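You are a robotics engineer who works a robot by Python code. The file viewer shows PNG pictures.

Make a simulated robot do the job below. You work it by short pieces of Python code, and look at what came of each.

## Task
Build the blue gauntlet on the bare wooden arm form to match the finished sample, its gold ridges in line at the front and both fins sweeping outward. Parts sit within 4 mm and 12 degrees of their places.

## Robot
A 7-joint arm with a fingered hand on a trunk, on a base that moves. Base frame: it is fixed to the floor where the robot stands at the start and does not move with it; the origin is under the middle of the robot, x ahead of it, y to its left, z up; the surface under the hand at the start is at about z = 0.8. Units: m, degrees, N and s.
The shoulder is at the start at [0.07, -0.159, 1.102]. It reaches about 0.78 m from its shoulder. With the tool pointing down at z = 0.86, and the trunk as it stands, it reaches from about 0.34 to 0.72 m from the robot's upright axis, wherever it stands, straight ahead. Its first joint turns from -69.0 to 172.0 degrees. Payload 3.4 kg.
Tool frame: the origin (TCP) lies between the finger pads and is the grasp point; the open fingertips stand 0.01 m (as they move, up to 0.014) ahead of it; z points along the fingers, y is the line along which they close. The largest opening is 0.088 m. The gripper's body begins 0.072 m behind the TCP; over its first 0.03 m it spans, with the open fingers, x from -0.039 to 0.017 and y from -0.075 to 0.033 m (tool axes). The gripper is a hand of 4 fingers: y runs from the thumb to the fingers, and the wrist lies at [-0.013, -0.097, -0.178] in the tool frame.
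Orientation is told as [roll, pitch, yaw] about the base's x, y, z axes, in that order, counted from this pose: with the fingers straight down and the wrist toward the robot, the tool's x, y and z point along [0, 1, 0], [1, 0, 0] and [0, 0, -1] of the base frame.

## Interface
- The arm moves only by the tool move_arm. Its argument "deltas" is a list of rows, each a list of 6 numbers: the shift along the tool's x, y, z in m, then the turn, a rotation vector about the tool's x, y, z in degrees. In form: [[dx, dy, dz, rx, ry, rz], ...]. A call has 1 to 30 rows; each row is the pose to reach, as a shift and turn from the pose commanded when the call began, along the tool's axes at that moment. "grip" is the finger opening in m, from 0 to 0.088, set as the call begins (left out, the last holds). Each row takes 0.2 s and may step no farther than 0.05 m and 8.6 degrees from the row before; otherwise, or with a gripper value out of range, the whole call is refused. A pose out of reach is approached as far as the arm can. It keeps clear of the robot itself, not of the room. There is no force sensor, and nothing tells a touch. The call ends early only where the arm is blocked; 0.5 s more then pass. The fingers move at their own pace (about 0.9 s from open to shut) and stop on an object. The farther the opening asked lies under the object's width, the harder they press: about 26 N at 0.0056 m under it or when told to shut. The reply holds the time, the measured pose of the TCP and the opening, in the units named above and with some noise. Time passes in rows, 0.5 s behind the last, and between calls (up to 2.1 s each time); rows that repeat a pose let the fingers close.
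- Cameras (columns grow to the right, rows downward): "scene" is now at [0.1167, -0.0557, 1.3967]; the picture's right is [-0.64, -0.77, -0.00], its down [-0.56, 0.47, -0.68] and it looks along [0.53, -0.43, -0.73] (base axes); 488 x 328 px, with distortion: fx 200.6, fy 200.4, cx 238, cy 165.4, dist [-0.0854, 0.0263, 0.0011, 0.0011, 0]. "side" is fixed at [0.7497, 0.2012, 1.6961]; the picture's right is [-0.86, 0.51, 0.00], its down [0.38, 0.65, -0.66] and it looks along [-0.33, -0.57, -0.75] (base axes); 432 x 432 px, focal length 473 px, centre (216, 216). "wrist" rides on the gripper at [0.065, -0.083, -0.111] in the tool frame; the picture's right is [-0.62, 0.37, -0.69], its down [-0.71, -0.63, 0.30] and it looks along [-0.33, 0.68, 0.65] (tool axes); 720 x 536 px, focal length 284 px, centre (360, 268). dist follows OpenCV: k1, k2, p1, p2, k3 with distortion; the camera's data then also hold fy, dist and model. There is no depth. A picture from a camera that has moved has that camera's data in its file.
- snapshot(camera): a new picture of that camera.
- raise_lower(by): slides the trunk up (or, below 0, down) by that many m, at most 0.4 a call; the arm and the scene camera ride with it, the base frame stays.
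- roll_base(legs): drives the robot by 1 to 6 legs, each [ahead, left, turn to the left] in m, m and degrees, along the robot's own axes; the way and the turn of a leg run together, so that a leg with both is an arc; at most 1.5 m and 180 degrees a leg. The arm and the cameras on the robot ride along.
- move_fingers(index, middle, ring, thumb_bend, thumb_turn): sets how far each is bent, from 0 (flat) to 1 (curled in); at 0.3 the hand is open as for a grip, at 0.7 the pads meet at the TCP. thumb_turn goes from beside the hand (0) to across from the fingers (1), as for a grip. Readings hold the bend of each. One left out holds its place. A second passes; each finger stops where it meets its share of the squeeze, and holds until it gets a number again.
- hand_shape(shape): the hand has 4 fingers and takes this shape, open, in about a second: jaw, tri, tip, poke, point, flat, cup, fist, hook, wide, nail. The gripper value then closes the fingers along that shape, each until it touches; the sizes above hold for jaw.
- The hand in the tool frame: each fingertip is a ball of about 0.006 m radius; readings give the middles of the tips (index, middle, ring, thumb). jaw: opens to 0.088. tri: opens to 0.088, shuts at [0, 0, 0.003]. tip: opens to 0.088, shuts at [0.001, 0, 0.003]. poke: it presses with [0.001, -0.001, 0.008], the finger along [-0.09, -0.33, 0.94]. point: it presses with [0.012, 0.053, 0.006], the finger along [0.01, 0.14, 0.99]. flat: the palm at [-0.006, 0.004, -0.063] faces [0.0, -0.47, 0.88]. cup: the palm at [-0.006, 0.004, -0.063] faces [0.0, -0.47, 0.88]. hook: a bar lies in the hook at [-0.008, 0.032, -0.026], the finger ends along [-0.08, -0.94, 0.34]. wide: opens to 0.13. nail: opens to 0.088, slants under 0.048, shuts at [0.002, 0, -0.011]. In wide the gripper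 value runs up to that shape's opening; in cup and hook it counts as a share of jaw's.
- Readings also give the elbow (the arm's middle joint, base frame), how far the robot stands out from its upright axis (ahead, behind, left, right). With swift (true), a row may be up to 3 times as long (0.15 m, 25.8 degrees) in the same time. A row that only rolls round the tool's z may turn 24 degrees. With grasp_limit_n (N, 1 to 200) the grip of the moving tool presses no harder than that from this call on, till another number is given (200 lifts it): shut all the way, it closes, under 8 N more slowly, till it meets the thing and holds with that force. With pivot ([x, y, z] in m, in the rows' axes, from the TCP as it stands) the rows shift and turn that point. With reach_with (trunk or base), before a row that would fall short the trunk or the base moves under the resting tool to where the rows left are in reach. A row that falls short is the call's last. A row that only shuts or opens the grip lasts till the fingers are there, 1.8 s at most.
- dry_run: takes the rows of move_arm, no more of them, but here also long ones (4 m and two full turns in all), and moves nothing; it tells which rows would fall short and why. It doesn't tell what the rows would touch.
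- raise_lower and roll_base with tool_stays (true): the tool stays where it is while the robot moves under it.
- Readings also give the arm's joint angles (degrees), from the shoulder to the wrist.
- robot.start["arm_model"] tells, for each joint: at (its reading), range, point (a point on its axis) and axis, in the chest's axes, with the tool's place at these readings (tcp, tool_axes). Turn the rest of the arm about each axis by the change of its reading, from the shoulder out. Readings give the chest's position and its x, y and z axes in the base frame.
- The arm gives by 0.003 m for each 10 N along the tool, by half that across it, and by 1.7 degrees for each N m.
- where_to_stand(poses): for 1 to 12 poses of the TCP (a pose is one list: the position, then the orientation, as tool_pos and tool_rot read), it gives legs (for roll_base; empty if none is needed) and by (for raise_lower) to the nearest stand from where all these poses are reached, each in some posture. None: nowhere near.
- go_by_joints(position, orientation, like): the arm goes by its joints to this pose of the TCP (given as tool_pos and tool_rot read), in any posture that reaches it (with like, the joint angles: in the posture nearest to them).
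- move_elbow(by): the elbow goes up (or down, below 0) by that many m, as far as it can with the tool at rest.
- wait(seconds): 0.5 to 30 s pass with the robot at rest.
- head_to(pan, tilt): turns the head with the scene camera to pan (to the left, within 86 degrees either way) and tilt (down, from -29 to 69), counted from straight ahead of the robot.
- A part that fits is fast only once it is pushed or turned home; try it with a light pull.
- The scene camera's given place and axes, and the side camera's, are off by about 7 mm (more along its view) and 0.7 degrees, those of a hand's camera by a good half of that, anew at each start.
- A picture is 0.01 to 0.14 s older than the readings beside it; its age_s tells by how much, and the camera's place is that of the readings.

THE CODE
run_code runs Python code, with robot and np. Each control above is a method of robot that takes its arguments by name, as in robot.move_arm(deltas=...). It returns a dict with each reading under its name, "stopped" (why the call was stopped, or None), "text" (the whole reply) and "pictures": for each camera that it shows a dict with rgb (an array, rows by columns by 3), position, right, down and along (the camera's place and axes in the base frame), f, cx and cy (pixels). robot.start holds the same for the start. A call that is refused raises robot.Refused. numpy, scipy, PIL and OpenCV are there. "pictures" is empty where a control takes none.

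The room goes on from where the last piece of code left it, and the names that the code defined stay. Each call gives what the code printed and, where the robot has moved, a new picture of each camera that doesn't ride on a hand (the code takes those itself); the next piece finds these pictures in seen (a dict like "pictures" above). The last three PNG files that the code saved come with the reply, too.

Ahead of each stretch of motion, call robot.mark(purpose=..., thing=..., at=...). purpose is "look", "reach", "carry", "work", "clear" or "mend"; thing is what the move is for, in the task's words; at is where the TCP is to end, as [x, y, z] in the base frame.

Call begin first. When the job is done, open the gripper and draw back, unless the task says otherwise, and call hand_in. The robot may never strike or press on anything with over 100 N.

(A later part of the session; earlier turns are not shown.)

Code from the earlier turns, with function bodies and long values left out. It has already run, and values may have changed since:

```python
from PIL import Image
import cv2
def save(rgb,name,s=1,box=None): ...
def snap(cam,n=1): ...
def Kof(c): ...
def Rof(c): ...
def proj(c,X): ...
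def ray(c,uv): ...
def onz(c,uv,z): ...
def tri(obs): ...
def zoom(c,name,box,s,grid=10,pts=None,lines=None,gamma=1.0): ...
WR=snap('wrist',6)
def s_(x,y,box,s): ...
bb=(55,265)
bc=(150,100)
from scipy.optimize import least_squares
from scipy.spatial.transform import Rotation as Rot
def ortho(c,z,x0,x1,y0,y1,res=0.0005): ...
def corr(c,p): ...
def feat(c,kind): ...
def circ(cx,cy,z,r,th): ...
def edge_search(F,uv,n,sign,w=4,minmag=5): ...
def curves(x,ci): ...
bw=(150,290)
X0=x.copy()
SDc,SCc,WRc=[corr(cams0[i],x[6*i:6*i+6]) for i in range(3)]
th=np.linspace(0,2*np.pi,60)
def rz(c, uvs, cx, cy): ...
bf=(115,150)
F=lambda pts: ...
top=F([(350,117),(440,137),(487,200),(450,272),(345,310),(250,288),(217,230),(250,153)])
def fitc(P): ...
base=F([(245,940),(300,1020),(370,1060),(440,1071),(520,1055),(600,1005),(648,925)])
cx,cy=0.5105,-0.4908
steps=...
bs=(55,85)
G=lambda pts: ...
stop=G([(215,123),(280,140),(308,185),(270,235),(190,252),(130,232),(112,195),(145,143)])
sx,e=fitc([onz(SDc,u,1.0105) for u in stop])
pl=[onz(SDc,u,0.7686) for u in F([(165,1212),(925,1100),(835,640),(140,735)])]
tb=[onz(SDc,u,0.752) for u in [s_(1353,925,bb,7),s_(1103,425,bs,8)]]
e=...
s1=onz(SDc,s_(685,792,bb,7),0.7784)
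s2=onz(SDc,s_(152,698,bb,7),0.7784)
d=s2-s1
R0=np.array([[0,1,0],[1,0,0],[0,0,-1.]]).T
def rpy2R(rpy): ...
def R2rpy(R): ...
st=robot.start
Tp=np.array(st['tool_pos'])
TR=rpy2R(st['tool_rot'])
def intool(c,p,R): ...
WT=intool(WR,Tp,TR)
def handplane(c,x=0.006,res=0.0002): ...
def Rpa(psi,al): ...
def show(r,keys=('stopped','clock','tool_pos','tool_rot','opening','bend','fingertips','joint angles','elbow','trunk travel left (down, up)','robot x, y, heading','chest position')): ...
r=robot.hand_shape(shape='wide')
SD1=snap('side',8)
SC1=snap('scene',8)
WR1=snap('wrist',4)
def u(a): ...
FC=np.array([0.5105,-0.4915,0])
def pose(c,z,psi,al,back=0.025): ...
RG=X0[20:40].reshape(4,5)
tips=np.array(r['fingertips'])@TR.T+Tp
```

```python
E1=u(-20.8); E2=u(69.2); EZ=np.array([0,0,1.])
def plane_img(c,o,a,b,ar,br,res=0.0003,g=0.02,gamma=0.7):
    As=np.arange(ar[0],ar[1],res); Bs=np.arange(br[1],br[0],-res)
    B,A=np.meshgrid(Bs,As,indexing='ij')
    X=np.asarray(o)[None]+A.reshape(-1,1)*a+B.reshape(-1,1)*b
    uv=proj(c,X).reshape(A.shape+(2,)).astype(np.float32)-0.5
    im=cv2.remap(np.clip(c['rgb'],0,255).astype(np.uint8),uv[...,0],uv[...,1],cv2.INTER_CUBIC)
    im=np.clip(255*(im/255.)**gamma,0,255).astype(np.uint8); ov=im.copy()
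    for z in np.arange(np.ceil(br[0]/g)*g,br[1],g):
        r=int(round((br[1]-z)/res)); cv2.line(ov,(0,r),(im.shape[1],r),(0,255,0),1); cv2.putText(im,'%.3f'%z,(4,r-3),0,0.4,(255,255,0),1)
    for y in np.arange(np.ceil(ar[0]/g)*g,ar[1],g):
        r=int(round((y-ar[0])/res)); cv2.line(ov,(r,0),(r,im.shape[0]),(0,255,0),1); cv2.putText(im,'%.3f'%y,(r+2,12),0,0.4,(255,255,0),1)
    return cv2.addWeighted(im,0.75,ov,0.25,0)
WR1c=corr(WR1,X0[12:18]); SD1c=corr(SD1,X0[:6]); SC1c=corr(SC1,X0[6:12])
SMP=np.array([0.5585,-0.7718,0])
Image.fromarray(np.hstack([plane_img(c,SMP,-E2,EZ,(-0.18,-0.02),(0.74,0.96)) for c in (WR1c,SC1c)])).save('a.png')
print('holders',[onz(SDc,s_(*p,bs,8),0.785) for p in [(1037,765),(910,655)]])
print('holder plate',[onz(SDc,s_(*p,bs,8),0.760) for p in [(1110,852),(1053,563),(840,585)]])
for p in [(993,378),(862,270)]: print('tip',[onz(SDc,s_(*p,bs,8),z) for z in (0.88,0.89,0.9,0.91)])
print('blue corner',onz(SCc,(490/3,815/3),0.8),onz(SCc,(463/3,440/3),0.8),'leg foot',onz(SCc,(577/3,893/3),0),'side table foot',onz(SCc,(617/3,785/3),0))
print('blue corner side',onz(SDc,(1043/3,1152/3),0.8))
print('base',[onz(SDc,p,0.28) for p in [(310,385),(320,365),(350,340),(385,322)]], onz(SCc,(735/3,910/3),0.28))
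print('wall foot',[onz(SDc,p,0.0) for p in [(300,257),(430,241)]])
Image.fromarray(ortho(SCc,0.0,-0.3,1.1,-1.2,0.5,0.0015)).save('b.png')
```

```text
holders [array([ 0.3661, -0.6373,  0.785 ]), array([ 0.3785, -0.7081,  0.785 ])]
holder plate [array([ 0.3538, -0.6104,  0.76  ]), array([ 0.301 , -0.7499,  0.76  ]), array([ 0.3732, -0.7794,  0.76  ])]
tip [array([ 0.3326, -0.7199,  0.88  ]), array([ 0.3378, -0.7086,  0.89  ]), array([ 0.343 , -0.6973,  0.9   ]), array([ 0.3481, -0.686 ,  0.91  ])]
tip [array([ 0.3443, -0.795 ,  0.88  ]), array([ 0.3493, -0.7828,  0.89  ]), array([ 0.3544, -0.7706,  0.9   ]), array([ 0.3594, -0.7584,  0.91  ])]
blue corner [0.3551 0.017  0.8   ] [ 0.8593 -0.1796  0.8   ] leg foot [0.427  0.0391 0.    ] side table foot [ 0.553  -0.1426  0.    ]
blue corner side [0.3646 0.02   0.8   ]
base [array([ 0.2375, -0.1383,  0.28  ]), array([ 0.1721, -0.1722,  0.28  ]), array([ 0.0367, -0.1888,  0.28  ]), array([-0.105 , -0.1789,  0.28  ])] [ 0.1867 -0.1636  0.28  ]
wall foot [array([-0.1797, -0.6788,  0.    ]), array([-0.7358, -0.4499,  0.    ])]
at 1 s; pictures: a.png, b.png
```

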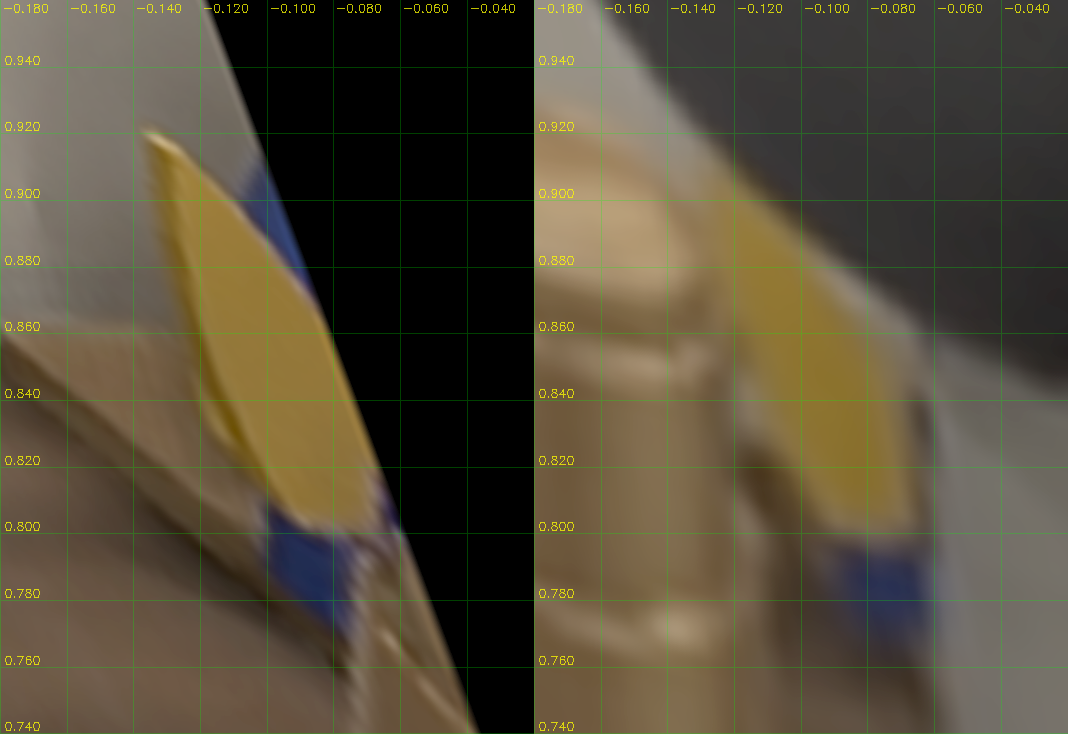

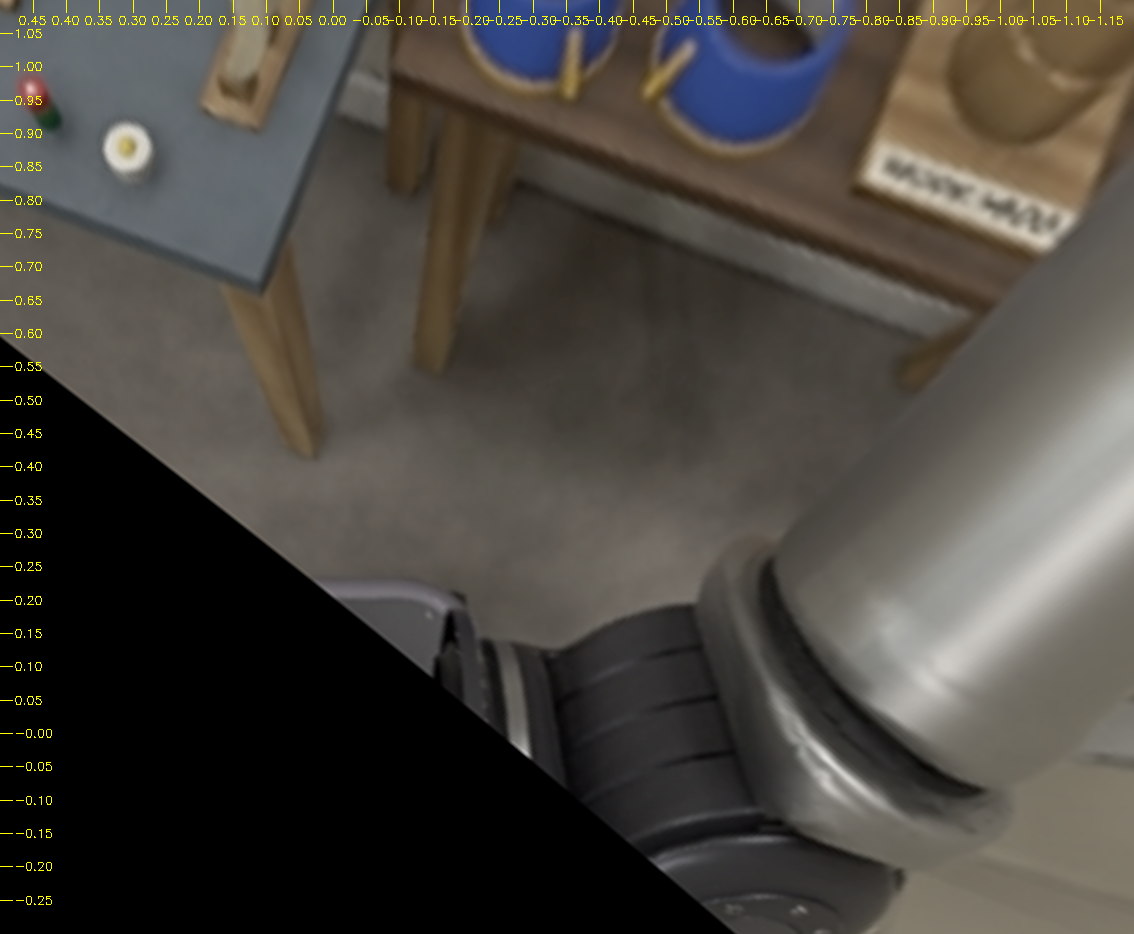

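```python
AM=robot.start['arm_model']
Q0=np.array(AM['at']); QR=np.array(AM['range']); JP=np.array(AM['point']); JA=np.array(AM['axis']); JA/=np.linalg.norm(JA,axis=1)[:,None]
TC0=np.array(AM['tcp']); U_,_,V_=np.linalg.svd(np.array(AM['tool_axes']).T); TA0=U_@V_
def rotm(a,t):
    K=np.array([[0,-a[2],a[1]],[a[2],0,-a[0]],[-a[1],a[0],0]]); return np.eye(3)+np.sin(t)*K+(1-np.cos(t))*K@K
def fk(q,base):
    # base: x,y,heading,chest z
    R=rotm(EZ,np.radians(base[2])); t=np.array([base[0],base[1],base[3]]); P=[];A=[]
    for i in range(7):
        P.append(R@JP[i]+t); A.append(R@JA[i])
        Ri=rotm(JA[i],np.radians(q[i]-Q0[i])); t=t+R@(JP[i]-Ri@JP[i]); R=R@Ri
    return R@TC0+t,R@TA0,np.array(P),np.array(A)
def ik(p,R,q,base,it=60,center=0.0):
    q=np.array(q,float)
    for _ in range(it):
        pp,RR,P,A=fk(q,base); e=np.r_[p-pp,0.2*Rot.from_matrix(R@RR.T).as_rotvec()]
        J=np.vstack([np.cross(A,pp-P).T,0.2*A.T])
        Ji=J.T@np.linalg.inv(J@J.T+1e-5*np.eye(6)); dq=Ji@e
        if center:
            s=(q-QR.mean(1))/((QR[:,1]-QR[:,0])/2); g=-center*s**5
            dq+=(np.eye(7)-Ji@J)@g
        m=np.abs(dq).max(); dq*=min(1,0.25/max(m,1e-9))
        q=np.clip(q+np.degrees(dq),QR[:,0],QR[:,1])
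        if m<1e-4: break
    pp,RR,P,A=fk(q,base); e=np.r_[p-pp,0.2*Rot.from_matrix(R@RR.T).as_rotvec()]
    return q,np.linalg.norm(e),np.minimum(q-QR[:,0],QR[:,1]-q).min(),P
def gp(c,z,psi,al,back=0.022): return np.array([c[0],c[1],z])-back*u(psi),Rpa(psi,al)
def Rfin(out,tilt):
    # x inward, hand leaning outward by tilt
    return Rpa(out+180,90-tilt)
fa=np.array([0.363,-0.645,0]); fb=np.array([0.375,-0.716,0])
poses={'r1p':gp(RG[0],0.806,48,30),'r1f':gp(FC,0.83,-22,30),'r1h':gp(FC,1.09,-22,30),
 'r2p':gp(RG[1],0.803,-15,20),'r2f':gp(FC,0.88,35,20),'r2h':gp(FC,1.09,35,20),
 'r3p':gp(RG[2],0.803,25,20),'r3f':gp(FC,0.93,-12,20),
 'r4p':gp(RG[3],0.803,5,25),'r4f':gp(FC,0.99,25,25),
 'fAp':(fa-0.025*E2+0.84*EZ,Rfin(-110.8,15)),'fBp':(fb-0.025*E2+0.84*EZ,Rfin(-110.8,5)),
 'fR':(FC-0.104*E2+0.855*EZ,Rfin(-110.8,10)),'fL':(FC+0.104*E2+0.855*EZ,Rfin(69.2,15)),'fLh':(FC+0.104*E2+0.90*EZ,Rfin(69.2,15))}
rng=np.random.default_rng(0)
def evalbase(base,verbose=False,names=None):
    out={}
    for k,(p,R) in poses.items():
        if names and k not in names: continue
        best=None
        for q0 in [Q0,[60,30,30,80,0,0,0],[100,40,60,70,100,60,-100],[100,40,60,70,60,80,100]]:
            q,e,m,P=ik(p,R,q0,base,it=50,center=0.15)
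            sc=m if e<0.002 else -e*1000
            if verbose: print(k,np.round(q),round(e,4),round(m),np.round(P[3],2))
            if best is None or sc>best: best=sc
        out[k]=round(best)
    return out
for base in [(0.10,-0.10,0,1.1),(0.10,-0.15,0,1.2),(0.14,-0.15,0,1.1),(0.14,-0.15,-20,1.1),(0.15,-0.2,0,1.2),(0.15,-0.2,0,1.0)]:
    print(base,evalbase(base))
```

```text
(0.1, -0.1, 0, 1.1) {'r1p': 51, 'r1f': 14, 'r1h': -10, 'r2p': 19, 'r2f': 25, 'r2h': 15, 'r3p': 20, 'r3f': 0, 'r4p': 39, 'r4f': 7, 'fAp': 33, 'fBp': 34, 'fR': 8, 'fL': 13, 'fLh': 10}
(0.1, -0.15, 0, 1.2) {'r1p': 61, 'r1f': 30, 'r1h': -22, 'r2p': 14, 'r2f': 32, 'r2h': 6, 'r3p': 25, 'r3f': 12, 'r4p': 38, 'r4f': 7, 'fAp': 47, 'fBp': 30, 'fR': 38, 'fL': 20, 'fLh': 18}
(0.14, -0.15, 0, 1.1) {'r1p': 40, 'r1f': 6, 'r1h': -67, 'r2p': 11, 'r2f': 13, 'r2h': 1, 'r3p': 17, 'r3f': -74, 'r4p': 30, 'r4f': -61, 'fAp': 39, 'fBp': 31, 'fR': 20, 'fL': 19, 'fLh': 15}
(0.14, -0.15, -20, 1.1) {'r1p': 49, 'r1f': 15, 'r1h': 1, 'r2p': 15, 'r2f': 16, 'r2h': 4, 'r3p': 26, 'r3f': -5, 'r4p': 31, 'r4f': -14, 'fAp': 18, 'fBp': 11, 'fR': 29, 'fL': 12, 'fLh': 9}
(0.15, -0.2, 0, 1.2) {'r1p': 57, 'r1f': 23, 'r1h': -107, 'r2p': 8, 'r2f': 22, 'r2h': -56, 'r3p': 23, 'r3f': 5, 'r4p': 28, 'r4f': -35, 'fAp': 36, 'fBp': 46, 'fR': 22, 'fL': 30, 'fLh': 27}
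(0.15, -0.2, 0, 1.0) {'r1p': 27, 'r1f': -72, 'r1h': -71, 'r2p': 8, 'r2f': -51, 'r2h': -4, 'r3p': 9, 'r3f': -157, 'r4p': 16, 'r4f': -151, 'fAp': 23, 'fBp': 28, 'fR': 11, 'fL': 13, 'fLh': 7}
at 1 s; pictures: none, as the robot has not moved
```

```python
for base in [(0.0,0.0,0,1.1),(0.0,0.0,0,1.0),(0.04,0.0,0,1.1),(0.05,-0.05,0,1.1),(0.05,-0.05,0,1.2),(0.05,-0.05,-20,1.1),(0.08,0.0,-20,1.1)]:
    print(base,evalbase(base))
for k,(p,R) in poses.items():
    print(k,robot.where_to_stand(poses=[list(p)+list(R2rpy(R))])['text'].replace('\n',' '))
```

```text
(0.0, 0.0, 0, 1.1) {'r1p': 48, 'r1f': 41, 'r1h': 21, 'r2p': 31, 'r2f': 51, 'r2h': 41, 'r3p': 34, 'r3f': 30, 'r4p': 63, 'r4f': 39, 'fAp': 30, 'fBp': -61, 'fR': 40, 'fL': -47, 'fLh': -44}
(0.0, 0.0, 0, 1.0) {'r1p': 64, 'r1f': 32, 'r1h': 16, 'r2p': 23, 'r2f': 42, 'r2h': 45, 'r3p': 19, 'r3f': 24, 'r4p': 58, 'r4f': 40, 'fAp': 31, 'fBp': -41, 'fR': 22, 'fL': -56, 'fLh': -71}
(0.04, 0.0, 0, 1.1) {'r1p': 65, 'r1f': 34, 'r1h': 19, 'r2p': 28, 'r2f': 44, 'r2h': 32, 'r3p': 26, 'r3f': 22, 'r4p': 59, 'r4f': 32, 'fAp': 38, 'fBp': -64, 'fR': 23, 'fL': -20, 'fLh': -27}
(0.05, -0.05, 0, 1.1) {'r1p': 68, 'r1f': 27, 'r1h': 10, 'r2p': 26, 'r2f': 38, 'r2h': 29, 'r3p': 25, 'r3f': 14, 'r4p': 51, 'r4f': 23, 'fAp': 35, 'fBp': 36, 'fR': 14, 'fL': 1, 'fLh': 0}
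(0.05, -0.05, 0, 1.2) {'r1p': 50, 'r1f': 37, 'r1h': 13, 'r2p': 25, 'r2f': 56, 'r2h': 30, 'r3p': 36, 'r3f': 27, 'r4p': 54, 'r4f': 30, 'fAp': 42, 'fBp': 14, 'fR': 32, 'fL': -18, 'fLh': -5}
(0.05, -0.05, -20, 1.1) {'r1p': 42, 'r1f': 37, 'r1h': 26, 'r2p': 20, 'r2f': 46, 'r2h': 36, 'r3p': 36, 'r3f': 24, 'r4p': 50, 'r4f': 29, 'fAp': 45, 'fBp': 39, 'fR': 46, 'fL': -38, 'fLh': -41}
(0.08, 0.0, -20, 1.1) {'r1p': 52, 'r1f': 36, 'r1h': 24, 'r2p': 22, 'r2f': 53, 'r2h': 43, 'r3p': 29, 'r3f': 24, 'r4p': 58, 'r4f': 35, 'fAp': 46, 'fBp': -22, 'fR': 50, 'fL': -28, 'fLh': -34}
r1p legs: [[0.075, -0.075, 0.0]] by: 0.0
r1f legs: [] by: 0.0
r1h legs: [] by: 0.0
r2p legs: [] by: 0.0
r2f legs: [] by: 0.0
r2h legs: [] by: 0.0
r3p legs: [] by: 0.0
r3f legs: [] by: 0.0
r4p legs: [] by: -0.1
r4f legs: [] by: 0.0
fAp legs: [[0.0, -0.15, 0.0]] by: 0.0
fBp legs: [[0.075, -0.15, 0.0]] by: 0.0
fR legs: [[0.075, -0.075, 0.0]] by: 0.0
fL legs: [[0.15, -0.15, 0.0]] by: 0.0
fLh legs: [[0.15, -0.075, 0.0]] by: 0.0
at 1 s; pictures: scene, side
```

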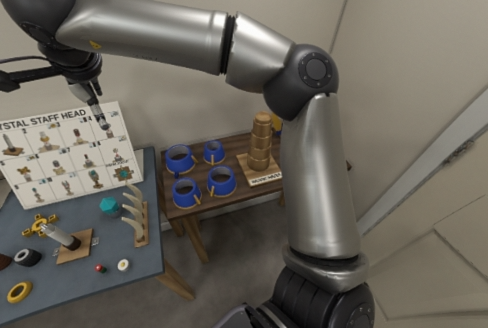

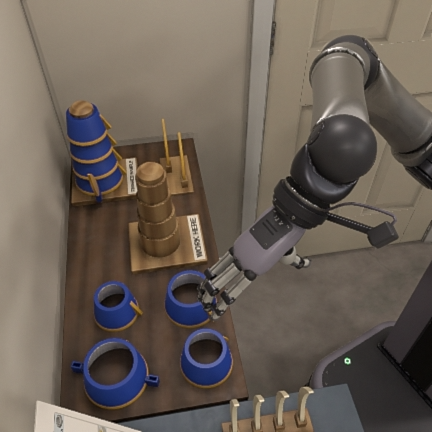

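```python
zoom(WR,'a.png',(340,205,480,310),9,grid=10,pts=np.array(st['fingertips'])@TR.T+Tp,gamma=0.6)
zoom(WR1,'b.png',(360,195,500,300),9,grid=10,pts=tips,gamma=0.6)
zoom(WR,'c.png',(260,330,400,450),8,grid=10,pts=np.array(st['fingertips'])@TR.T+Tp,gamma=0.7)
```

```text
at 1 s; pictures: a.png, b.png, c.png
```

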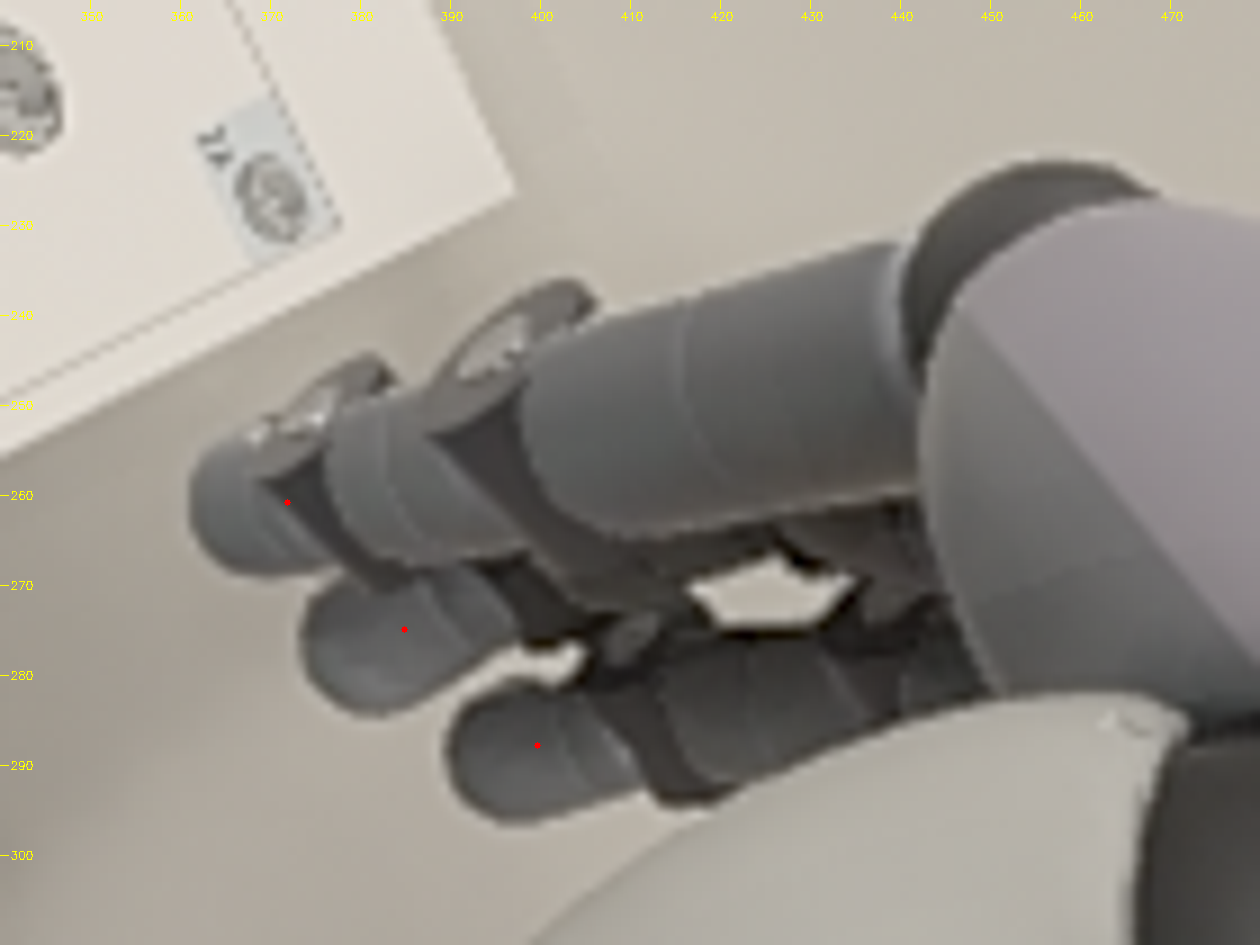

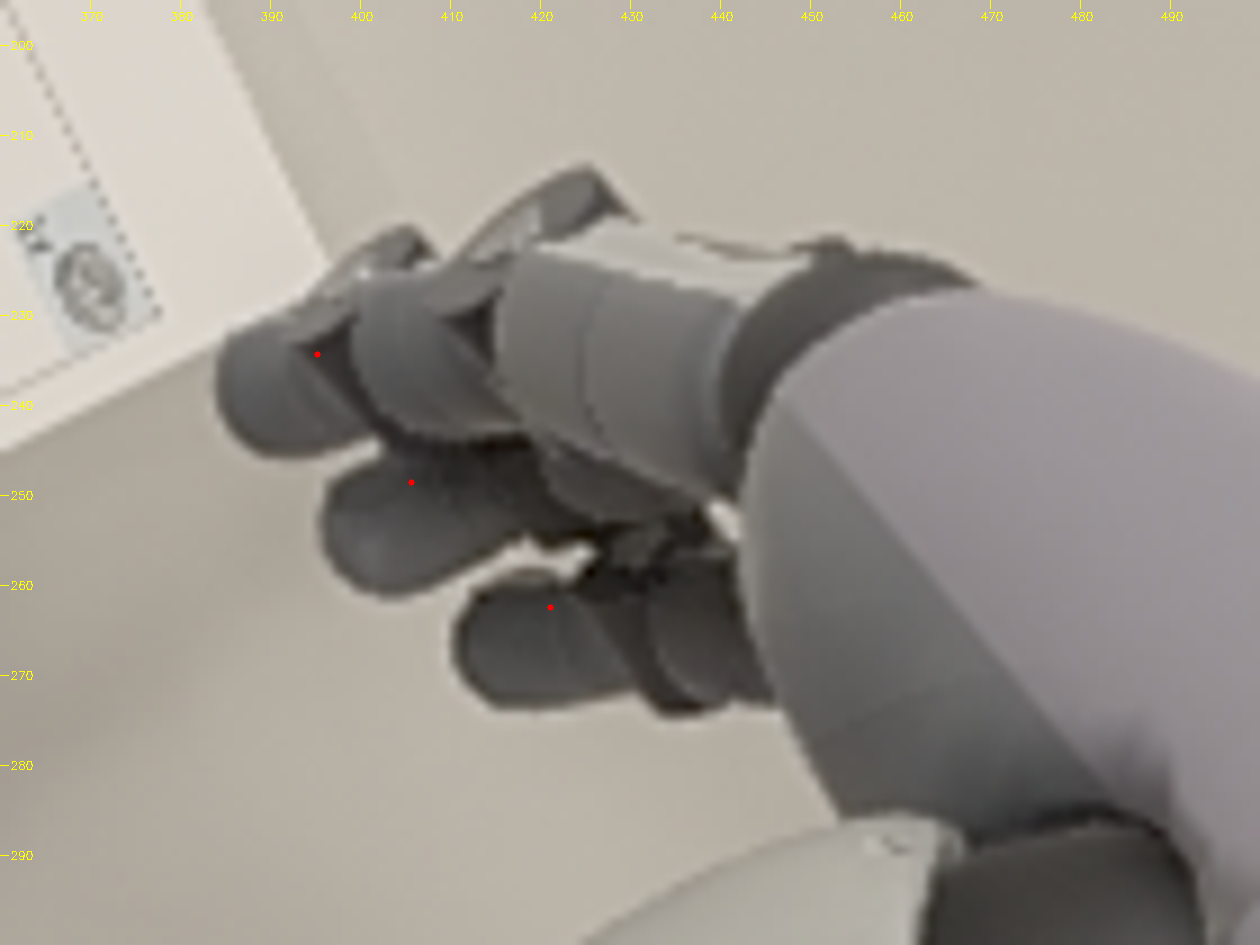

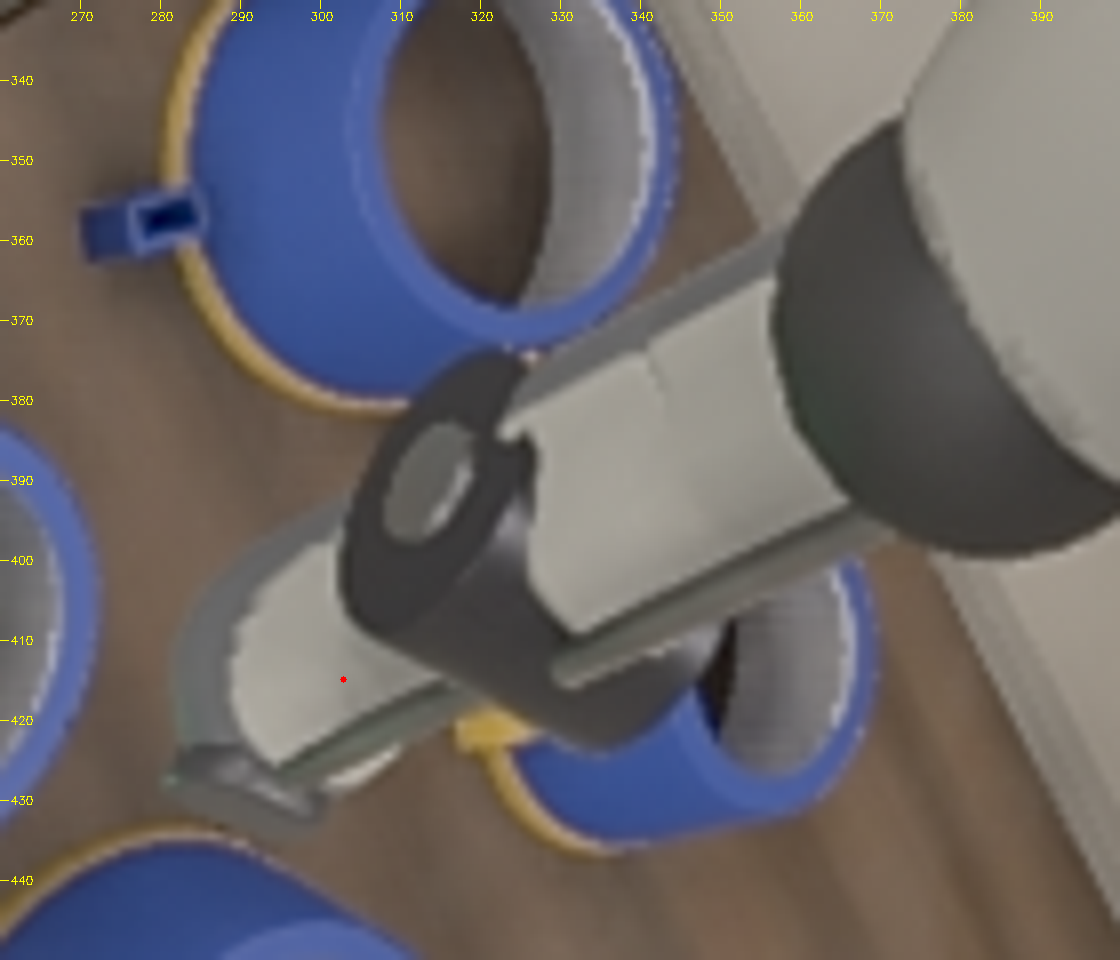

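```python
ps=[robot.snapshot(camera='wrist') for _ in range(4)]
print(ps[0]['text']); print(ps[0]['taken'])
for p in ps: print(p['pictures']['wrist']['position'],p['pictures']['wrist']['along'])
print(WR['position'],WR['along'],WR1['position'],WR1['along'])
Tp1=np.array(r['tool_pos']); TR1=rpy2R(r['tool_rot'])
W1T=intool(WR1,Tp1,TR1); print({k:W1T[k] for k in('position','right','down','along')})
b1=(340,205); b2=(360,195)
def show_err(c,X,uv): print(np.round(np.array(uv)-proj(c,X),2))
show_err(WT,st['fingertips'][:3],[s_(263,503,b1,9),s_(375,641,b1,9),s_(520,750,b1,9)])
show_err(W1T,r['fingertips'][:3],[s_(290,385,b2,9),s_(394,525,b2,9),s_(524,640,b2,9)])
# joints: side + wrist, in tool frame, each shifted so that the tips agree
def shifted(c,du): d=dict(c); d['cx']=c['cx']+du[0]; d['cy']=c['cy']+du[1]; return d
ST=shifted(intool(SDc,Tp,TR),(-1,3)); 
Wj=shifted(WT,(-2.6,0.6)); Ww=shifted(W1T,(-2.6,2))
sj=(195,170); sw=(185,170)
for n,o in {'jaw PIP':[(ST,s_(325,910,sj,7)),(Wj,s_(497,345,b1,9))],'jaw DIP':[(ST,s_(283,980,sj,7)),(Wj,s_(312,412,b1,9))],
 'wide PIP':[(ST,s_(325,915,sw,7)),(Ww,s_(505,237,b2,9))],'wide DIP':[(ST,s_(256,997,sw,7)),(Ww,s_(345,275,b2,9))],
 'MCP':[(ST,s_(388,738,sj,7)),(Wj,s_(1055,310,b1,9))],
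 'jaw IP':[(ST,s_(712,705,sj,7)),(Wj,s_(428,483,(260,330),8))],'wide IP':[(ST,s_(815,662,sw,7)),(Ww,s_(348,720,(200,180),3))]}.items():
    print(n,tri(o))
```

```text
taken

[0.4642 0.0153 1.3003] [ 0.6834 -0.3231 -0.6546]
[0.4642 0.0153 1.3003] [ 0.6834 -0.3231 -0.6546]
[0.4642 0.0153 1.3003] [ 0.6834 -0.3231 -0.6546]
[0.4642 0.0153 1.3003] [ 0.6834 -0.3231 -0.6546]
[0.4646 0.0172 1.2999] [ 0.6837 -0.3242 -0.6539] [0.4642 0.0153 1.3003] [ 0.6834 -0.3231 -0.6546]
{'position': array([ 0.0649, -0.0836, -0.1111]), 'right': array([-0.62  ,  0.3675, -0.6932]), 'down': array([-0.7145, -0.6296,  0.3053]), 'along': array([-0.3242,  0.6845,  0.6528])}
[[-2.69  0.04]
 [-3.28  1.27]
 [-2.    0.46]]
[[-3.81  3.  ]
 [-2.69  4.32]
 [-3.65  3.25]]
jaw PIP (array([ 0.0135,  0.0362, -0.0309]), [array([0.3, 0.7]), array([1.3, 0.8])])
jaw DIP (array([ 0.0119,  0.0427, -0.0118]), [array([0.3, 0.6]), array([1.2, 0.7])])
wide PIP (array([ 0.0135,  0.0499, -0.0411]), [array([0.2, 0.6]), array([1.1, 0.7])])
wide DIP (array([ 0.0118,  0.0618, -0.0235]), [array([0.2, 0.5]), array([0.9, 0.5])])
MCP (array([ 0.0091,  0.0232, -0.0657]), [array([0.1, 0.4]), array([1. , 0.6])])
jaw IP (array([ 0.0103, -0.047 , -0.022 ]), [array([0.6, 1.5]), array([4.6, 3.2])])
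wide IP (array([ 0.0068, -0.0557, -0.0259]), [array([0.3, 0.8]), array([2.5, 2. ])])
at 1 s; pictures: none, as the robot has not moved
```

```python
FJ={'i':(np.array([[0.009,0.024,-0.066],[0.0065,0.038,-0.031],[0.0055,0.0445,-0.012],[0.005,0.049,0.002]]),np.array([[0.009,0.024,-0.066],[0.0065,0.0515,-0.041],[0.0055,0.0625,-0.0235],[0.0045,0.0691,-0.0107]]),[0.008,0.0075,0.0065,0.006]),
 't':(np.array([[0.002,-0.026,-0.078],[0.001,-0.038,-0.040],[0.0,-0.045,-0.017],[0,-0.0495,0.001]]),np.array([[0.002,-0.026,-0.078],[0.001,-0.044,-0.045],[0.0,-0.058,-0.026],[0,-0.0698,-0.0118]]),[0.014,0.009,0.007,0.0065])}
FJ['m']=(FJ['i'][0]+np.array([[-0.018,0.002,0],[-0.0158,0.001,0],[-0.0147,0.001,0],[-0.014,0.001,0.0005]]),FJ['i'][1]+np.array([[-0.018,0.002,0],[-0.0158,0.001,0],[-0.0147,0.001,0],[-0.0135,0,0.0005]]),FJ['i'][2])
FJ['r']=(FJ['i'][0]+np.array([[-0.036,0.002,-0.001],[-0.032,0.001,-0.002],[-0.0295,0.001,-0.002],[-0.028,0.001,-0.002]]),FJ['i'][1]+np.array([[-0.036,0.002,-0.001],[-0.032,0.001,-0.002],[-0.0295,0.001,-0.002],[-0.028,0.001,-0.002]]),FJ['i'][2])
def finger(k,op):
    a,b,rad=FJ[k]; s=(op-0.088)/0.039; J=a+s*(b-a); J=J.copy(); J[1:,2]+= -0.003*s*(s-1)*np.array([0.4,0.75,1])
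    t=np.linspace(0,3,40); return np.stack([np.interp(t,range(4),J[:,i]) for i in range(3)],1),np.interp(t,range(4),rad),t
def body():
    P=[];Rr=[]
    for x in np.linspace(-0.028,0.008,5):
        for s in np.linspace(0,1,8):
            xx=x*(1-0.3*s)-0.003*s
            P.append([xx,0.018-0.065*s,-0.069-0.04*s]); Rr.append(0.011+0.006*s)
    ax=np.array([0,0.602,0.798]); w=np.array([-0.013,-0.097,-0.178])
    e=np.array([0,0.798,-0.602])
    for d in (0.045,0.06,0.072):
        for a in np.linspace(0,2*np.pi,16,endpoint=False): P.append(w+d*ax+0.026*(np.cos(a)*e+np.sin(a)*np.array([1,0,0]))); Rr.append(0.008)
    P.append(w); Rr.append(0.042)
    cam=np.array([0.065,-0.083,-0.111]); P.append(cam+np.array([0.003,-0.006,-0.006])); Rr.append(0.018)
    for s in np.linspace(0.3,0.9,5): P.append((w+0.05*ax)*(1-s)+s*(cam+np.array([0.003,-0.006,-0.006]))); Rr.append(0.008)
    return np.array(P),np.array(Rr)
BP,BR=body()
def handpts(op):
    f=[finger(k,op) for k in 'imrt']; return np.vstack([BP]+[a[0] for a in f]),np.concatenate([BR]+[a[1] for a in f])
def sd_cone(P,c,zb,zt,rb,rt):
    rho=np.hypot(P[:,0]-c[0],P[:,1]-c[1]); q=np.stack([rho,P[:,2]],1)
    best=np.full(len(P),9.); cp=np.zeros((len(P),2))
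    for a,b in [((rb,zb),(rt,zt)),((0,zt),(rt,zt)),((0,zb),(rb,zb))]:
        a=np.array(a);b=np.array(b); t=np.clip((q-a)@(b-a)/((b-a)@(b-a)),0,1); m=a+t[:,None]*(b-a); d=np.linalg.norm(q-m,axis=1); i=d<best; best[i]=d[i]; cp[i]=m[i]
    ins=(P[:,2]<zt)&(P[:,2]>zb)&(rho<rb+(rt-rb)*(P[:,2]-zb)/(zt-zb))
    dirn=(P[:,:2]-np.array(c[:2]))/np.maximum(rho,1e-9)[:,None]
    return np.where(ins,-best,best),np.c_[np.array(c[:2])+dirn*cp[:,:1],cp[:,1]]
RT=[0.052,0.047,0.042,0.037]; HR=0.066
def graspsim(k,al,back,depth,verbose=True):
    p=np.array([-back,0,-depth]); R=Rpa(0,al); out={}
    for f in 'imrt':
        for op in np.arange(0.13,0.04,-0.0005):
            P,rad,t=finger(f,op); P=P@R.T+p; d,cp=sd_cone(P,(0,0),-HR,0,RT[k]+0.0105,RT[k]); d=d-rad; i=d.argmin()
            if d[i]<=0: out[f]=(op,cp[i],(cp[i]-P[i])/np.linalg.norm(cp[i]-P[i]),t[i]); break
    if len(out)<4: return None
    s=''
    ct=out['t'][1]; cf=np.mean([out[f][1] for f in 'imr'],0); l=(cf-ct)/np.linalg.norm(cf-ct)
    for f in 'imrt':
        op,c,n,t=out[f]; ang=np.degrees(np.arccos(n@(l if f=='t' else -l))); s+=' %s op%.3f z%.0f t%.1f a%.0f |'%(f,op,c[2]*1000,t,ang)
    P=BP@R.T+p; dr=(sd_cone(P,(0,0),-HR,0,RT[k]+0.0105,RT[k])[0]-BR).min()
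    Ph,Rh=handpts(out['t'][0]); Ph=Ph@R.T+p; df=(sd_cone(Ph,(0,0),0,0.3,RT[k]-0.010,RT[k]-0.010)[0]-Rh).min()
    print('k%d al%d back%.3f dep%.3f'%(k,al,back,depth),s,'palm-ring %.3f form %.3f'%(dr,df))
for al in (20,30,40):
    for back in (0.008,0.014,0.02,0.026):
        for dep in (0.014,0.022): graspsim(0,al,back,dep)
```

```text
k0 al20 back0.008 dep0.014  i op0.109 z-2 t1.8 a35 | m op0.108 z-20 t2.5 a29 | r op0.107 z-34 t2.8 a31 | t op0.111 z-6 t1.8 a28 | palm-ring 0.014 form 0.011
k0 al20 back0.008 dep0.022  i op0.112 z-9 t1.7 a37 | m op0.111 z-28 t2.5 a30 | r op0.109 z-42 t2.8 a31 | t op0.115 z-14 t1.8 a29 | palm-ring 0.011 form 0.013
k0 al20 back0.014 dep0.014  i op0.105 z-7 t2.5 a28 | m op0.105 z-22 t2.9 a26 | r op0.103 z-35 t3.0 a30 | t op0.105 z-11 t2.5 a24 | palm-ring 0.019 form 0.011
k0 al20 back0.014 dep0.022  i op0.107 z-14 t2.4 a29 | m op0.107 z-30 t2.9 a26 | r op0.105 z-43 t3.0 a30 | t op0.108 z-18 t2.4 a25 | palm-ring 0.017 form 0.014
k0 al20 back0.020 dep0.014  i op0.101 z-9 t2.9 a24 | m op0.101 z-23 t3.0 a26 | r op0.099 z-36 t3.0 a31 | t op0.101 z-14 t3.0 a24 | palm-ring 0.025 form 0.012
k0 al20 back0.020 dep0.022  i op0.103 z-17 t2.8 a25 | m op0.103 z-31 t3.0 a26 | r op0.101 z-43 t3.0 a31 | t op0.103 z-21 t2.9 a24 | palm-ring 0.022 form 0.015
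k0 al20 back0.026 dep0.014  i op0.097 z-10 t3.0 a27 | m op0.097 z-23 t3.0 a30 | r op0.093 z-36 t3.0 a35 | t op0.097 z-15 t3.0 a28 | palm-ring 0.031 form 0.013
k0 al20 back0.026 dep0.022  i op0.099 z-18 t3.0 a27 | m op0.099 z-31 t3.0 a30 | r op0.095 z-44 t3.0 a35 | t op0.099 z-22 t3.0 a28 | palm-ring 0.028 form 0.017
k0 al30 back0.008 dep0.014  i op0.110 z0 t1.8 a41 | m op0.107 z-18 t2.5 a31 | r op0.104 z-33 t3.0 a33 | t op0.113 z-1 t1.7 a28 | palm-ring 0.015 form 0.010
k0 al30 back0.008 dep0.022  i op0.113 z-3 t1.5 a40 | m op0.109 z-26 t2.5 a32 | r op0.106 z-40 t3.0 a33 | t op0.117 z-7 t1.5 a31 | palm-ring 0.011 form 0.011
k0 al30 back0.014 dep0.014  i op0.106 z-4 t2.3 a28 | m op0.104 z-22 t3.0 a26 | r op0.100 z-33 t3.0 a32 | t op0.105 z-8 t2.4 a25 | palm-ring 0.020 form 0.010
k0 al30 back0.014 dep0.022  i op0.108 z-11 t2.2 a29 | m op0.106 z-29 t3.0 a26 | r op0.102 z-41 t3.0 a33 | t op0.108 z-15 t2.3 a26 | palm-ring 0.016 form 0.011
k0 al30 back0.020 dep0.014  i op0.102 z-8 t2.8 a24 | m op0.100 z-22 t3.0 a26 | r op0.095 z-34 t3.0 a33 | t op0.101 z-13 t2.9 a25 | palm-ring 0.025 form 0.011
k0 al30 back0.020 dep0.022  i op0.104 z-16 t2.8 a25 | m op0.102 z-30 t3.0 a27 | r op0.097 z-42 t3.0 a33 | t op0.103 z-20 t2.8 a25 | palm-ring 0.021 form 0.013
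k0 al30 back0.026 dep0.014  i op0.098 z-10 t3.0 a26 | m op0.095 z-23 t3.0 a31 | r op0.089 z-35 t3.0 a37 | t op0.097 z-14 t3.0 a29 | palm-ring 0.030 form 0.012
k0 al30 back0.026 dep0.022  i op0.100 z-18 t3.0 a26 | m op0.097 z-31 t3.0 a30 | r op0.091 z-42 t3.0 a37 | t op0.099 z-22 t3.0 a29 | palm-ring 0.026 form 0.015
k0 al40 back0.008 dep0.014  i op0.111 z0 t1.9 a42 | m op0.106 z-16 t2.5 a29 | r op0.101 z-30 t3.0 a32 | t op0.114 z0 t1.8 a27 | palm-ring 0.017 form 0.006
k0 al40 back0.008 dep0.022  i op0.116 z0 t1.5 a41 | m op0.109 z-23 t2.5 a33 | r op0.104 z-38 t3.0 a36 | t op0.121 z0 t1.4 a30 | palm-ring 0.012 form 0.006
k0 al40 back0.014 dep0.014  i op0.107 z0 t2.0 a31 | m op0.103 z-21 t3.0 a27 | r op0.097 z-31 t3.0 a35 | t op0.106 z-3 t2.2 a27 | palm-ring 0.022 form 0.008
k0 al40 back0.014 dep0.022  i op0.110 z-2 t1.6 a38 | m op0.105 z-28 t3.0 a30 | r op0.099 z-39 t3.0 a38 | t op0.109 z-6 t1.8 a31 | palm-ring 0.017 form 0.009
k0 al40 back0.020 dep0.014  i op0.103 z-6 t2.5 a25 | m op0.099 z-22 t3.0 a27 | r op0.091 z-32 t3.0 a35 | t op0.101 z-12 t2.8 a26 | palm-ring 0.026 form 0.009
k0 al40 back0.020 dep0.022  i op0.105 z-13 t2.5 a26 | m op0.101 z-29 t3.0 a28 | r op0.094 z-40 t3.0 a36 | t op0.103 z-18 t2.7 a27 | palm-ring 0.021 form 0.010
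k0 al40 back0.026 dep0.014  i op0.099 z-11 t3.0 a25 | m op0.094 z-22 t3.0 a31 | r op0.085 z-33 t3.0 a39 | t op0.097 z-14 t3.0 a29 | palm-ring 0.031 form 0.010
k0 al40 back0.026 dep0.022  i op0.101 z-18 t3.0 a25 | m op0.096 z-30 t3.0 a31 | r op0.087 z-41 t3.0 a39 | t op0.099 z-22 t3.0 a29 | palm-ring 0.026 form 0.012
at 1 s; pictures: none, as the robot has not moved
```

```python
ZT=0.8187; ZTAB=ZT-HR
RA=[-130.8,109.3,196.5,139.4]
def sd_box(P,c,ax,half):
    Q=np.abs((P-c)@np.array(ax).T)-half; return np.linalg.norm(np.maximum(Q,0),axis=1)+np.minimum(Q.max(1),0)
def ring_sd(P,k,c,zt,az):
    o={'ring':sd_cone(P,c,zt-HR,zt,RT[k]+0.0115,RT[k])[0]}
    c3=np.array([c[0],c[1],0]); a=u(az); b=u(az+90)
    t=np.linspace(0,1,12)[:,None]; S=c3+a*(RT[k]+0.001)+EZ*(zt-0.017)+t*(a*0.017-EZ*0.042)
    o['ridge']=np.linalg.norm(P[:,None]-S[None],axis=2).min(1)-0.005
    if k==0: o['sock']=np.minimum(*[sd_box(P,c3+s*b*0.076+EZ*(zt-0.053),[b,a,EZ],np.array([0.013,0.007,0.013])) for s in(1,-1)])
    return o
def clear(p,R,op,present,target=None):
    P,Rr=handpts(op); P=P@R.T+p; o={}
    for k,(c,zt,az) in present.items():
        for n,d in ring_sd(P,k,c,zt,az).items(): o[n+str(k+1)]=(d-Rr).min()
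    o['table']=(P[:,2]-Rr).min()-ZTAB
    o['form']=min((sd_cone(P,FC,0.76,z,rr,rr)[0]-Rr).min() for z,rr in[(0.837,0.047),(0.889,0.042),(0.942,0.037),(0.9955,0.032),(1.011,0.029)])
    return {k:round(v*1000) for k,v in o.items() if v<0.04}
pres={k:(RG[k,:2],ZT,RA[k]) for k in range(4)}
for al in (25,30,35):
    for psi in (30,36,42,48,56):
        p,R=gp(RG[0],ZT-0.017,psi,al,0.018); print(al,psi,clear(p,R,0.127,pres))
```

```text
25 30 {'ring1': 11, 'ridge1': 20, 'sock1': 21, 'ring2': 5, 'ridge2': 21, 'ring3': 17, 'ring4': 17, 'ridge4': 39, 'table': 27}
25 36 {'ring1': 11, 'ridge1': 23, 'sock1': 22, 'ring2': 0, 'ridge2': 20, 'ring3': 32, 'ring4': 15, 'ridge4': 35, 'table': 27}
25 42 {'ring1': 11, 'ridge1': 23, 'sock1': 24, 'ring2': -1, 'ridge2': 26, 'ring4': 13, 'ridge4': 31, 'table': 27}
25 48 {'ring1': 11, 'ridge1': 25, 'sock1': 26, 'ring2': -1, 'ridge2': 38, 'ring4': 9, 'ridge4': 26, 'table': 27}
25 56 {'ring1': 11, 'ridge1': 28, 'sock1': 19, 'ring2': 4, 'ring4': 4, 'ridge4': 18, 'table': 27}
30 30 {'ring1': 10, 'ridge1': 22, 'sock1': 22, 'ring2': 17, 'ridge2': 36, 'ring3': 23, 'ring4': 17, 'table': 29}
30 36 {'ring1': 10, 'ridge1': 24, 'sock1': 23, 'ring2': 12, 'ridge2': 34, 'ring3': 36, 'ring4': 17, 'ridge4': 37, 'table': 29}
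30 42 {'ring1': 10, 'ridge1': 25, 'sock1': 25, 'ring2': 11, 'ridge2': 39, 'ring4': 14, 'ridge4': 34, 'table': 29}
30 48 {'ring1': 10, 'ridge1': 26, 'sock1': 27, 'ring2': 11, 'ring4': 10, 'ridge4': 30, 'table': 29}
30 56 {'ring1': 10, 'ridge1': 29, 'sock1': 20, 'ring2': 15, 'ring4': 6, 'ridge4': 24, 'table': 29}
35 30 {'ring1': 10, 'ridge1': 23, 'sock1': 23, 'ring2': 28, 'ring3': 30, 'ring4': 18, 'table': 31}
35 36 {'ring1': 10, 'ridge1': 26, 'sock1': 24, 'ring2': 23, 'ring4': 18, 'ridge4': 39, 'table': 31}
35 42 {'ring1': 10, 'ridge1': 26, 'sock1': 25, 'ring2': 22, 'ring4': 16, 'ridge4': 37, 'table': 31}
35 48 {'ring1': 10, 'ridge1': 28, 'sock1': 28, 'ring2': 22, 'ring4': 13, 'ridge4': 35, 'table': 31}
35 56 {'ring1': 10, 'ridge1': 31, 'sock1': 21, 'ring2': 26, 'ring4': 9, 'ridge4': 30, 'table': 31}
at 1 s; pictures: none, as the robot has not moved
```

```python
from scipy.spatial.transform import Slerp
CMD=[np.array([0.5476,-0.0491,1.1887]),rpy2R([0.05,0.03,0])]
def mkpath(wps,start=None,v=0.03,w=6.5,smooth=0,ease=True):
    # wps: list of (p,R); returns poses at even pace, corners rounded
    start=start or CMD; W=[(np.array(start[0]),start[1])]+[(np.array(p,float),R) for p,R in wps]
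    L=[max(np.linalg.norm(b[0]-a[0])/v,np.degrees(Rot.from_matrix(a[1].T@b[1]).magnitude())/w,1e-4) for a,b in zip(W[:-1],W[1:])]
    S=np.r_[0,np.cumsum(L)]; sl=Slerp(S,Rot.from_matrix([x[1] for x in W])); PP=np.array([x[0] for x in W])
    if ease and S[-1]>2.5:
        n=int(np.ceil(S[-1]+1)); vel=np.ones(n); vel[0]=vel[-1]=0.5; s=np.cumsum(vel)/vel.sum()*S[-1]
    else:
        n=max(1,int(np.ceil(S[-1]))); s=np.arange(1,n+1)/n*S[-1]
    s=np.clip(s,0,S[-1]); out=[]
    for t in s:
        h=min(smooth,t,S[-1]-t); ts=np.clip(t+np.linspace(-h,h,9),0,S[-1])
        out.append((np.stack([np.interp(ts,S,PP[:,i]) for i in range(3)],1).mean(0),sl(ts).mean().as_matrix()))
    return out
def rows_of(path,start=None):
    p0,R0_=start or CMD
    return [[float(a) for a in np.r_[R0_.T@(p-p0),np.degrees(Rot.from_matrix(R0_.T@R).as_rotvec())]] for p,R in path]
LAST=r
def basenow(r=None):
    r=r or LAST; b=r['robot x, y, heading']; c=r['chest position']; return (c[0],c[1],b[2],c[2])
def simpath(path,q=None,base=None,every=3,center=0.0):
    q=np.array(LAST['joint angles']) if q is None else q; base=base or basenow()
    for i,(p,R) in enumerate(path):
        q,e,m,P=ik(p,R,q,base,it=20,center=center)
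        if i%every==0 or i==len(path)-1 or e>0.002: print(i,np.round(p,3),np.round(q),'err %.3f marg %d'%(e,m),'elbow',np.round(P[3],2),'wrist',np.round(P[5],2))
    return q
def run(path,**kw):
    global LAST
    assert len(path)<=30
    r=robot.move_arm(deltas=rows_of(path),**kw); LAST=r
    CMD[0],CMD[1]=np.array(path[-1][0]),path[-1][1]
    ep=np.array(r['tool_pos'])-CMD[0]; er=np.degrees(Rot.from_matrix(rpy2R(r['tool_rot'])@CMD[1].T).as_rotvec())
    print('stopped',r['stopped'],'t',r['clock'],'pos',r['tool_pos'],'err mm',np.round(ep*1000,1),'deg',np.round(er,2),'open',r['opening'],'\n q',r['joint angles'],'elbow',r['elbow'],'chest',r['chest position'])
    extra=[l for l in r['text'].split('\n') if ':' not in l or l.split(':')[0] not in r]
    if extra: print(extra)
    return r
def dry(wps,start=None):
    return robot.dry_run(deltas=rows_of(wps,start))['text']
G1=gp(RG[0],ZT-0.017,44,32,0.018)
pre1=(G1[0]-0.06*u(44)+0.085*EZ,G1[1])
path=mkpath([pre1],v=0.035,w=7)
q=simpath(path)
rest=[G1,(G1[0]+0.13*EZ,G1[1]),gp(FC,1.085,-26,32,0.018),gp(FC,0.827,-26,32,0.018)]
q=simpath(mkpath(rest,start=pre1),q)
print(dry([pre1]+rest))
```

```text
0 [ 0.553 -0.059  1.176] [ 139.   30.   67.   84.  102.   73. -127.] err 0.000 marg 31 elbow [ 0.25 -0.28  1.29] wrist [ 0.45 -0.08  1.35]
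3 [ 0.586 -0.121  1.101] [ 134.   45.   59.   97.   89.   56. -109.] err 0.000 marg 35 elbow [ 0.23 -0.34  1.24] wrist [ 0.46 -0.16  1.26]
6 [ 0.62  -0.182  1.025] [126.  56.  53.  99.  72.  39. -90.] err 0.000 marg 44 elbow [ 0.22 -0.38  1.19] wrist [ 0.48 -0.23  1.16]
9 [ 0.653 -0.243  0.95 ] [109.  61.  55.  92.  47.  23. -62.] err 0.000 marg 52 elbow [ 0.22 -0.39  1.14] wrist [ 0.49 -0.29  1.06]
12 [ 0.681 -0.295  0.887] [ 83.  60.  75.  77.  20.  14. -33.] err 0.000 marg 66 elbow [ 0.23 -0.39  1.08] wrist [ 0.5  -0.33  0.97]
0 [ 0.687 -0.289  0.875] [ 79.  58.  78.  75.  17.  14. -32.] err 0.000 marg 68 elbow [ 0.24 -0.38  1.07] wrist [ 0.51 -0.33  0.96]
3 [ 0.724 -0.253  0.803] [ 65.  42.  91.  53.   4.   9. -26.] err 0.000 marg 51 elbow [ 0.28 -0.32  1.01] wrist [ 0.54 -0.29  0.89]
6 [ 0.724 -0.253  0.889] [ 85.  49.  72.  67.  23.  15. -31.] err 0.000 marg 65 elbow [ 0.28 -0.35  1.08] wrist [ 0.54 -0.29  0.97]
9 [ 0.695 -0.282  0.951] [ 97.  58.  67.  83.  28.  29. -32.] err 0.000 marg 60 elbow [ 0.24 -0.38  1.11] wrist [ 0.51 -0.29  1.03]
12 [ 0.639 -0.338  0.988] [103.  70.  69. 100.  27.  52. -28.] err 0.000 marg 44 elbow [ 0.19 -0.41  1.12] wrist [ 0.46 -0.3   1.07]
15 [ 0.583 -0.395  1.026] [108.  77.  71. 109.  29.  72. -26.] err 0.000 marg 35 elbow [ 0.16 -0.42  1.12] wrist [ 0.42 -0.3   1.11]
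18 [ 0.527 -0.451  1.064] [113.  82.  74. 112.  30.  89. -26.] err 0.000 marg 25 elbow [ 0.13 -0.43  1.12] wrist [ 0.4  -0.31  1.15]
21 [ 0.494 -0.484  1.047] [112.  85.  72. 112.  28.  95. -21.] err 0.000 marg 19 elbow [ 0.12 -0.43  1.11] wrist [ 0.4  -0.33  1.13]
24 [ 0.494 -0.484  0.959] [103.  84.  65. 111.  22.  89.  -8.] err 0.000 marg 25 elbow [ 0.13 -0.43  1.1 ] wrist [ 0.4  -0.33  1.04]
27 [ 0.494 -0.484  0.871] [ 93.  78.  58. 105.  18.  84.   7.] err 0.000 marg 31 elbow [ 0.16 -0.43  1.09] wrist [ 0.4  -0.33  0.95]
29 [ 0.494 -0.484  0.827] [88. 73. 56. 99. 17. 81. 14.] err 0.000 marg 34 elbow [ 0.18 -0.42  1.08] wrist [ 0.4  -0.33  0.91]
every row is in reach
fingertips at the last pose, as now bent (base frame): [[0.457, -0.541, 0.838], [0.451, -0.539, 0.826], [0.442, -0.535, 0.816], [0.515, -0.415, 0.834]]
at 1 s; pictures: scene, side
```

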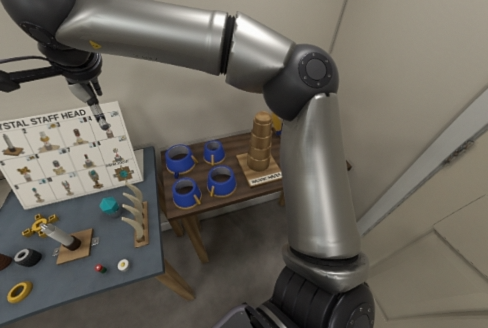

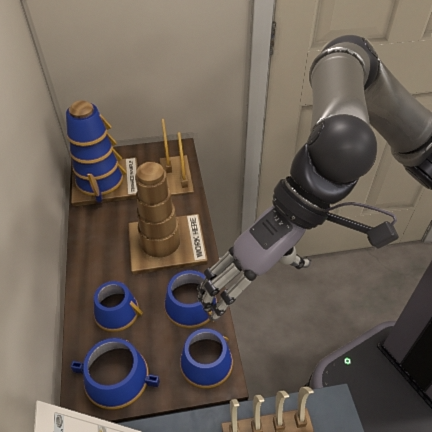

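```python
robot.mark(purpose='reach',thing='largest blue ring',at=[float(a) for a in G1[0]])
r=run(path)
VIEWS=[]
def look(tag,n=4):
    d={'tag':tag,'r':LAST,'cmd':(CMD[0].copy(),CMD[1].copy()),'w':snap('wrist',n),'sd':snap('side',2*n),'sc':snap('scene',2*n)}
    VIEWS.append(d); return d
V=look('pre1')
def ringlines(k,c,zt,az=None):
    L=[circ(c[0],c[1],zt,RT[k],th),circ(c[0],c[1],zt,RT[k]-0.0085,th),circ(c[0],c[1],zt-0.0585,RT[k]+0.0096,th)]
    if az is not None:
        c3=np.array([c[0],c[1],0]); L.append(np.array([c3+u(az)*(RT[k]+0.004)+EZ*(zt-0.0165),c3+u(az)*(RT[k]+0.0215)+EZ*(zt-0.058)]))
    return L
L=sum([ringlines(k,RG[k],ZT,RA[k]) for k in range(4)],[])
zoom(V['w'],'a.png',(0,0,720,536),2,grid=50,lines=L,gamma=0.8)
```

```text
stopped None t 4.5 pos [0.6809, -0.2948, 0.8869] err mm [ 0.  -0.2  0.2] deg [ 0.07 -0.07  0.  ] open 0.1291 
 q [83.3, 60.2, 75.0, 77.6, 19.5, 14.4, -32.9] elbow [0.2298, -0.3873, 1.0769] chest [0.0013, -0.0006, 1.1023]
at 4 s; pictures: scene, side, a.png
```

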